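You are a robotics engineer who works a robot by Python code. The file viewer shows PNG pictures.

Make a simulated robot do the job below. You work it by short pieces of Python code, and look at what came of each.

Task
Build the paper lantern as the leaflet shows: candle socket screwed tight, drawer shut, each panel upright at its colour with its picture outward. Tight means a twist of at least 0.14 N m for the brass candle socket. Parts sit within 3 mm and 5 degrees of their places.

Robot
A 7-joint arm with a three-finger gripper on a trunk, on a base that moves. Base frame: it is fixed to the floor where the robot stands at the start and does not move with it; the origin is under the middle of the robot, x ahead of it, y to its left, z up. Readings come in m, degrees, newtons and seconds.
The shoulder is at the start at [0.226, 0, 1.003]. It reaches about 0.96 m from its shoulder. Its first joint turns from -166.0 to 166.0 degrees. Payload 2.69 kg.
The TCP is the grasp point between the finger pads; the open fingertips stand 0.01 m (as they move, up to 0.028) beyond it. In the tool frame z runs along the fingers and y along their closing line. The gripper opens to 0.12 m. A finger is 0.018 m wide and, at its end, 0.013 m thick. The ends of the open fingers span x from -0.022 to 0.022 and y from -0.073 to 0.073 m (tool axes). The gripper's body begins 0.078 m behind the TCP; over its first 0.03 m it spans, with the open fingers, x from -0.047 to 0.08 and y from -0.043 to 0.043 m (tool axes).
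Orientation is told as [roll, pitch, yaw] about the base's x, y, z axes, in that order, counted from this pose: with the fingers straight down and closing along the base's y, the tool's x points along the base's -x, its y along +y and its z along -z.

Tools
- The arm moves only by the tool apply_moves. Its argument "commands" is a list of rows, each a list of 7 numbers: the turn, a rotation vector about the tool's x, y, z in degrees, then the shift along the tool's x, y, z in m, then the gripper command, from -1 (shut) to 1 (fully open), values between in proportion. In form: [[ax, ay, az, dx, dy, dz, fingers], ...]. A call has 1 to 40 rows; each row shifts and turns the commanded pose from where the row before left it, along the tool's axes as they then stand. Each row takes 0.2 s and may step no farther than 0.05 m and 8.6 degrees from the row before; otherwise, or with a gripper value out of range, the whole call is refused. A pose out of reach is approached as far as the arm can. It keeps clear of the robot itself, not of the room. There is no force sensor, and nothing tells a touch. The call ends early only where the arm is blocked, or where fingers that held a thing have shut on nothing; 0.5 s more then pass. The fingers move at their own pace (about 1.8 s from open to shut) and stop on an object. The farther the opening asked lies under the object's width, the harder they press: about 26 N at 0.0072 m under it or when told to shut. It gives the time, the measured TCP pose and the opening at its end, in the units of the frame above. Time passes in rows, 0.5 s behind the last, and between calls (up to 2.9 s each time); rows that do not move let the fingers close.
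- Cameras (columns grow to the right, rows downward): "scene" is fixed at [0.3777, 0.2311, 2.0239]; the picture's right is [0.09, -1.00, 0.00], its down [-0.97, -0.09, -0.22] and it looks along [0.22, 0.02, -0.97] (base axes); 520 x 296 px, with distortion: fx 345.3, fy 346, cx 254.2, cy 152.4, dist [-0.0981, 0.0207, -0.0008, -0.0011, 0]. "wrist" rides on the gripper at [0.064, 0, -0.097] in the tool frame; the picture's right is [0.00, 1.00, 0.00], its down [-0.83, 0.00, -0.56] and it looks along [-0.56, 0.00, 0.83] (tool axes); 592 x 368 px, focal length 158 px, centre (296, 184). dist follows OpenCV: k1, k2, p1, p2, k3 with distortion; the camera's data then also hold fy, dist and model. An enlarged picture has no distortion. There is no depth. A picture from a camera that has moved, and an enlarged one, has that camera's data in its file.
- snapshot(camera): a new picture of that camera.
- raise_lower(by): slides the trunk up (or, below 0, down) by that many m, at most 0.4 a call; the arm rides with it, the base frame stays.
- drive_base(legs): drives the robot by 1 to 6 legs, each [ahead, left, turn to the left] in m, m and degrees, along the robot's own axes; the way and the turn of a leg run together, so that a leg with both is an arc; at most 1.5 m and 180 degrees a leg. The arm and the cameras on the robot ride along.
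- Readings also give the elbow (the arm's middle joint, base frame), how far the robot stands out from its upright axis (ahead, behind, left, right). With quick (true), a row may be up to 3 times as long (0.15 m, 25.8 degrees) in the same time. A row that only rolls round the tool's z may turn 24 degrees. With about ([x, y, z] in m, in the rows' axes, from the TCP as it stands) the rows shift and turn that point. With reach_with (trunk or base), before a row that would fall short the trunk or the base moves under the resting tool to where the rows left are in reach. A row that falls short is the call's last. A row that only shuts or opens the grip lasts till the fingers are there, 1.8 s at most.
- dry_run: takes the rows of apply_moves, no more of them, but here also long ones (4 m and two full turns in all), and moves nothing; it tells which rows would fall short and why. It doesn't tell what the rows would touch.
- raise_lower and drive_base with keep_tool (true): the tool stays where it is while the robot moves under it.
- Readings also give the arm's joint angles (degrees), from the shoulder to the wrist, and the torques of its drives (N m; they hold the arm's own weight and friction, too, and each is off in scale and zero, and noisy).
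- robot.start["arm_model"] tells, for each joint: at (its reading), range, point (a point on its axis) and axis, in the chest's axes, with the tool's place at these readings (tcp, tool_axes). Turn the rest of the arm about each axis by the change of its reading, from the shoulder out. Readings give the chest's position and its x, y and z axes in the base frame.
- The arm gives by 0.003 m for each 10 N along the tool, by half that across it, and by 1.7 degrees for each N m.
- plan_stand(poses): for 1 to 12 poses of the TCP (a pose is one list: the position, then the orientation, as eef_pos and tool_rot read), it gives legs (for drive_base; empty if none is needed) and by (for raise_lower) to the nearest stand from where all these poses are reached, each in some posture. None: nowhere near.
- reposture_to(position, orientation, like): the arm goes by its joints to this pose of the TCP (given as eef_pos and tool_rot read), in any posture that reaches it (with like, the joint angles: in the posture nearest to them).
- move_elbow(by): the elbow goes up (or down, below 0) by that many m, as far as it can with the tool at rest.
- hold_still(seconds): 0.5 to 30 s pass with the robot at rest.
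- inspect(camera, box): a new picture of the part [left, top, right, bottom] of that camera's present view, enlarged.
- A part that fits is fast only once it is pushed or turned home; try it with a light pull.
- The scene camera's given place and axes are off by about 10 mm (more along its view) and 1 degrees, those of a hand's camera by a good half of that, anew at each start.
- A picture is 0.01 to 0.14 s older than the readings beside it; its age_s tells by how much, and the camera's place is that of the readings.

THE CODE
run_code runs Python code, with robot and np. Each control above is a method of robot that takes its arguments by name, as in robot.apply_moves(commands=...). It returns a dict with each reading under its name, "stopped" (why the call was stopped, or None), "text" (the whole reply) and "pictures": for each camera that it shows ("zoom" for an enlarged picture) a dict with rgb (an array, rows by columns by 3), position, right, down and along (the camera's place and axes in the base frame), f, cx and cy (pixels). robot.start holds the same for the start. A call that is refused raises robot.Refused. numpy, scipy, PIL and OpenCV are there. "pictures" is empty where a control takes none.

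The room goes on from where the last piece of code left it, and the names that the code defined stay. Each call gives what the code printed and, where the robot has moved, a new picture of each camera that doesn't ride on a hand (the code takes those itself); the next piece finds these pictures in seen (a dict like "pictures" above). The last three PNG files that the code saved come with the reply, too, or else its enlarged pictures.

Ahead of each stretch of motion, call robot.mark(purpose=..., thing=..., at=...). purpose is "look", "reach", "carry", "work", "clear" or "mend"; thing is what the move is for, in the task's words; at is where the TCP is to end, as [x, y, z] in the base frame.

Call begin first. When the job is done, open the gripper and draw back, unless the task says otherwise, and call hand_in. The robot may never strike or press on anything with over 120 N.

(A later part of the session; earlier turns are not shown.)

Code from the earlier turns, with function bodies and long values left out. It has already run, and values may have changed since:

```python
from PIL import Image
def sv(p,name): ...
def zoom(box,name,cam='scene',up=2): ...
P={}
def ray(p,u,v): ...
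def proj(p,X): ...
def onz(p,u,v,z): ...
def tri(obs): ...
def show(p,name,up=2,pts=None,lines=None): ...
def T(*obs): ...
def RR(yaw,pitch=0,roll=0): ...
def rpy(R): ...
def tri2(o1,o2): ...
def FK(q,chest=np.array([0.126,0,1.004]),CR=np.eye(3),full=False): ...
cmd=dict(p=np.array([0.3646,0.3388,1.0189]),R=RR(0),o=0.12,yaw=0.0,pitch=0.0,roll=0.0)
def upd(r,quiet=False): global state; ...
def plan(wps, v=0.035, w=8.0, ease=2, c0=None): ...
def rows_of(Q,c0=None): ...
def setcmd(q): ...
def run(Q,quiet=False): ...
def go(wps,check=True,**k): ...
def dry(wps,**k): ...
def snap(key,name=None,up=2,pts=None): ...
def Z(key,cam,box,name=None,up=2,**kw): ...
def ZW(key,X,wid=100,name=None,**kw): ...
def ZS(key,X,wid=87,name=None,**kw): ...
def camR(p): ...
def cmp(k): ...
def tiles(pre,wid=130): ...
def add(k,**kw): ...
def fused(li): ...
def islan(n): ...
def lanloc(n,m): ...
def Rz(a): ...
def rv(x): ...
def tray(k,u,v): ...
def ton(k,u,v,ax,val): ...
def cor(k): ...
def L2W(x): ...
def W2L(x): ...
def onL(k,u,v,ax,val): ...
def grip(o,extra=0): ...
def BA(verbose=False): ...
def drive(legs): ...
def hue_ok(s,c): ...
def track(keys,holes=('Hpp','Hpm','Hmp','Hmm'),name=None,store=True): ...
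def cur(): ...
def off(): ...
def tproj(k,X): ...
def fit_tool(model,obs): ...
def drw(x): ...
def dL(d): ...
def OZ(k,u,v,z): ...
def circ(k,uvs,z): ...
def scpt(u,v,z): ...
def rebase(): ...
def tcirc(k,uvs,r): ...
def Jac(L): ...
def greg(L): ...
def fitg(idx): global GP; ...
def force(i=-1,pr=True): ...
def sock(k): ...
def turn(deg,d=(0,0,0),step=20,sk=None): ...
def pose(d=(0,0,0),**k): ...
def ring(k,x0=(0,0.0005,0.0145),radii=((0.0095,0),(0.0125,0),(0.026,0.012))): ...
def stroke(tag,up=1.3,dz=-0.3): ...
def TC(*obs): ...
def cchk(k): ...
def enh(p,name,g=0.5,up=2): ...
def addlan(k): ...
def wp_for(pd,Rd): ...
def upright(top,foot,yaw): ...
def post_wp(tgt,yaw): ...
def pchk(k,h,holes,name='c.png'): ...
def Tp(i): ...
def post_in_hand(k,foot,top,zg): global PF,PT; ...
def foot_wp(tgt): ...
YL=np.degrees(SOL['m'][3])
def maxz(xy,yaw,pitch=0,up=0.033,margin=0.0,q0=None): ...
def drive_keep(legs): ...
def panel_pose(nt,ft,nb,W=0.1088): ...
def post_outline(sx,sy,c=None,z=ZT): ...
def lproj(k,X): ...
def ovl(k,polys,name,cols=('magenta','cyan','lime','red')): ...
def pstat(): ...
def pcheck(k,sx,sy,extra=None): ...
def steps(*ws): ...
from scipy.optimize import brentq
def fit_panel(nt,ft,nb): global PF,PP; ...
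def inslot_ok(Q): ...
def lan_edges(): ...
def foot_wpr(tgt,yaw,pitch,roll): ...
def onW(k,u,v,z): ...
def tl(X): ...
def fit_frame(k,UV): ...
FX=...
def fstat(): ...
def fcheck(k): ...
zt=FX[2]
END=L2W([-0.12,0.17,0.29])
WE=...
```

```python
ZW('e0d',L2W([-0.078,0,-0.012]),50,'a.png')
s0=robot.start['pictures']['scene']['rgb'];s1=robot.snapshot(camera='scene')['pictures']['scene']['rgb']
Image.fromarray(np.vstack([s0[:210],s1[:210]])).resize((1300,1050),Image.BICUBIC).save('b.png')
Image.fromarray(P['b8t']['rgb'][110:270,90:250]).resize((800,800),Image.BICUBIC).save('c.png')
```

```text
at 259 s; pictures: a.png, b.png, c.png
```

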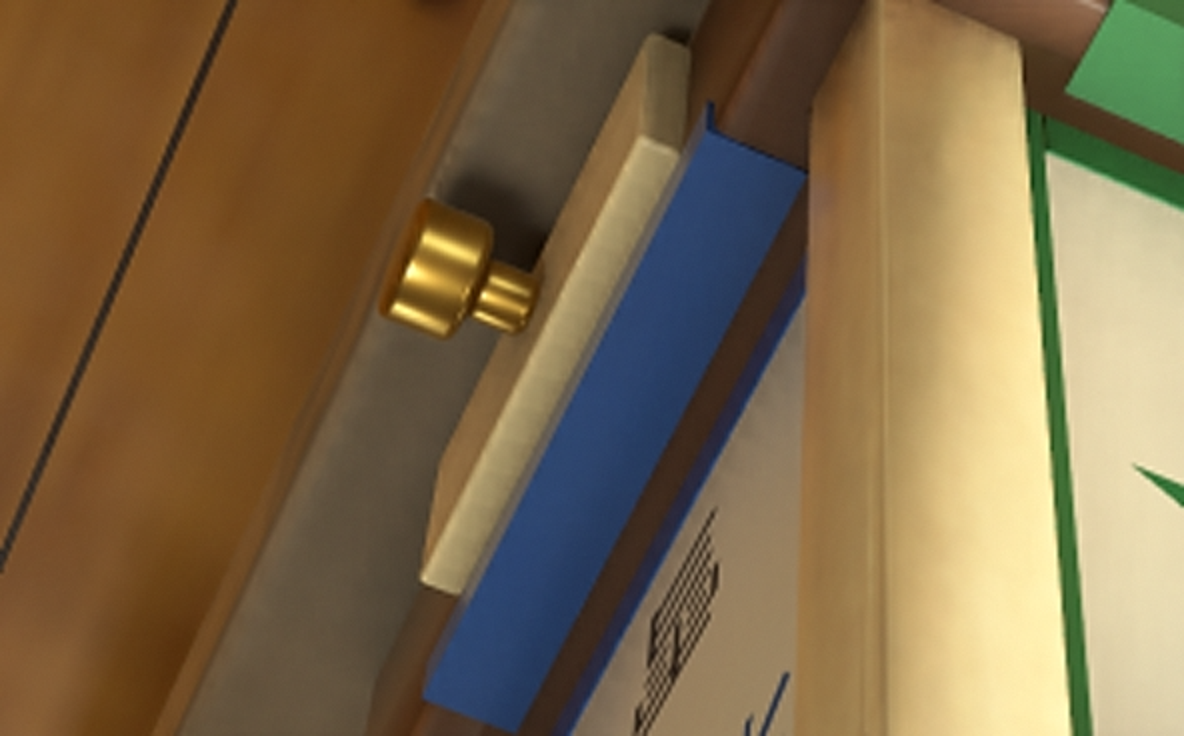

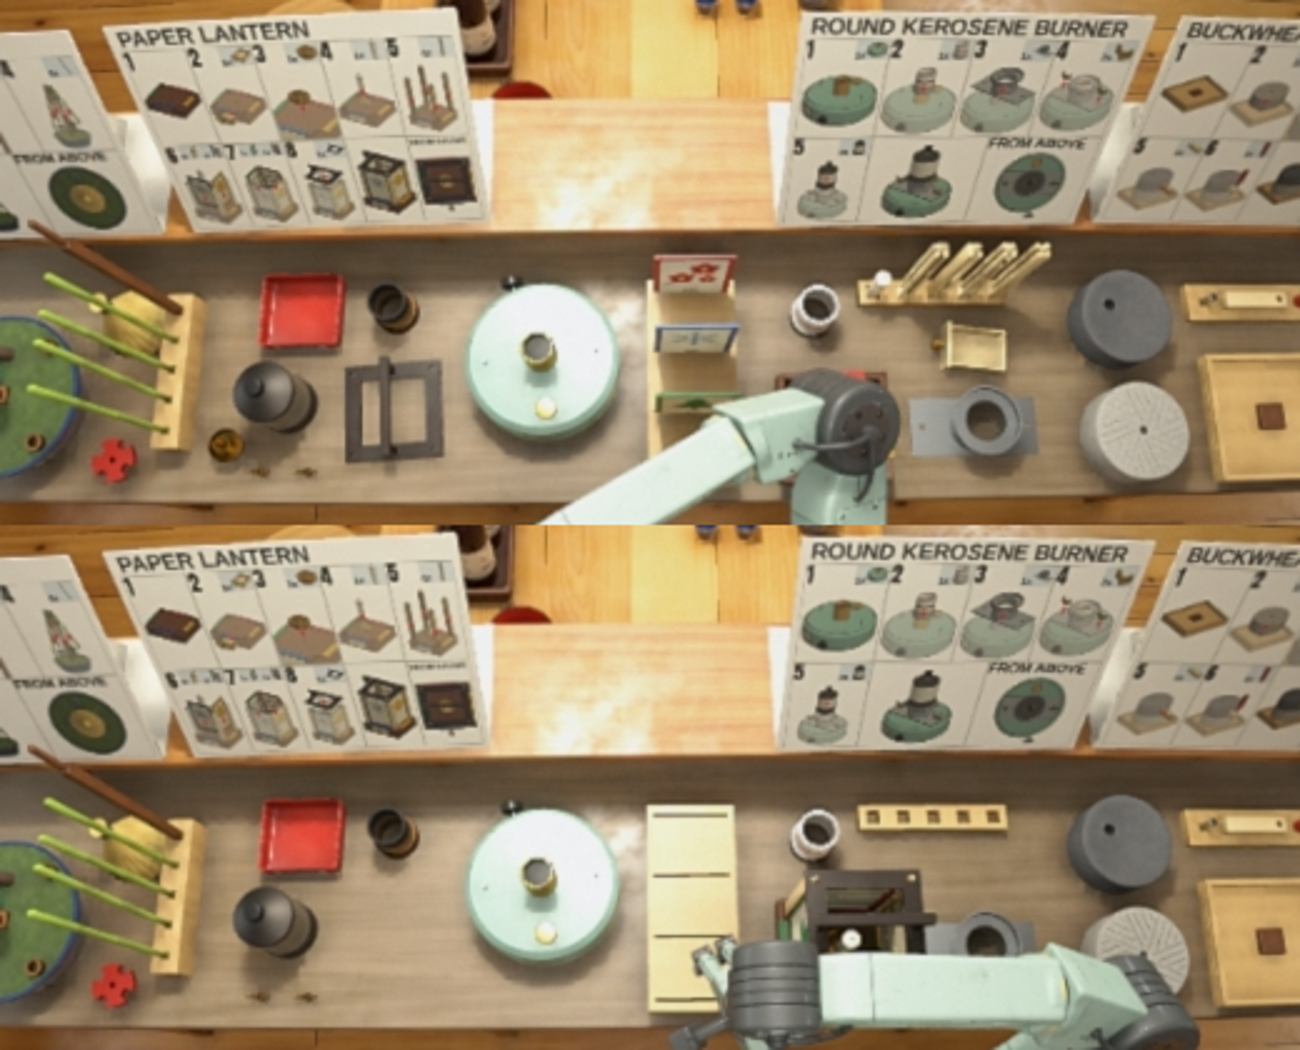

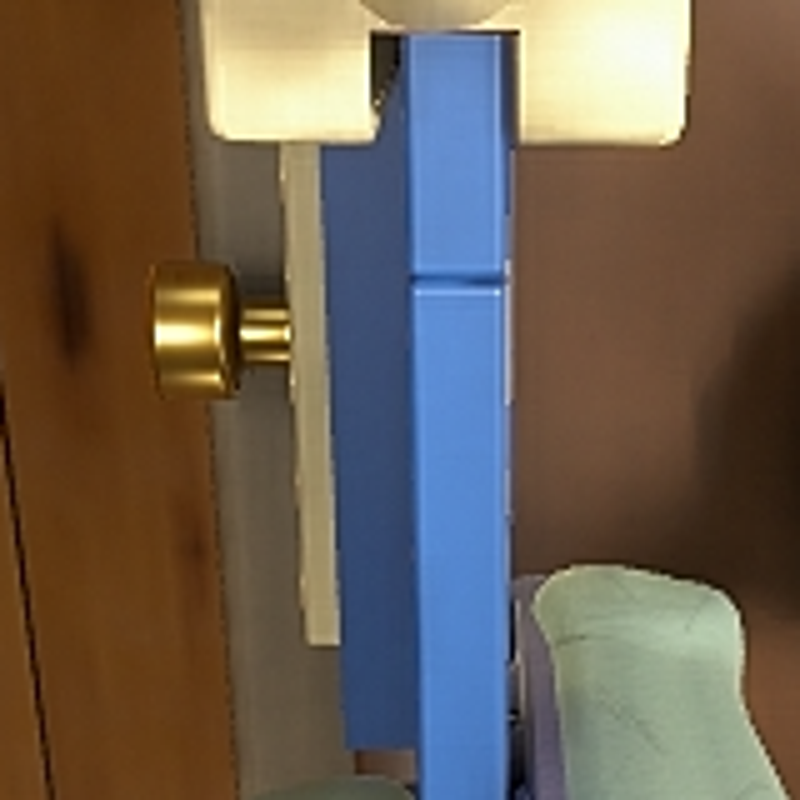

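Request:
hand_in()

```text
Handed in.
```

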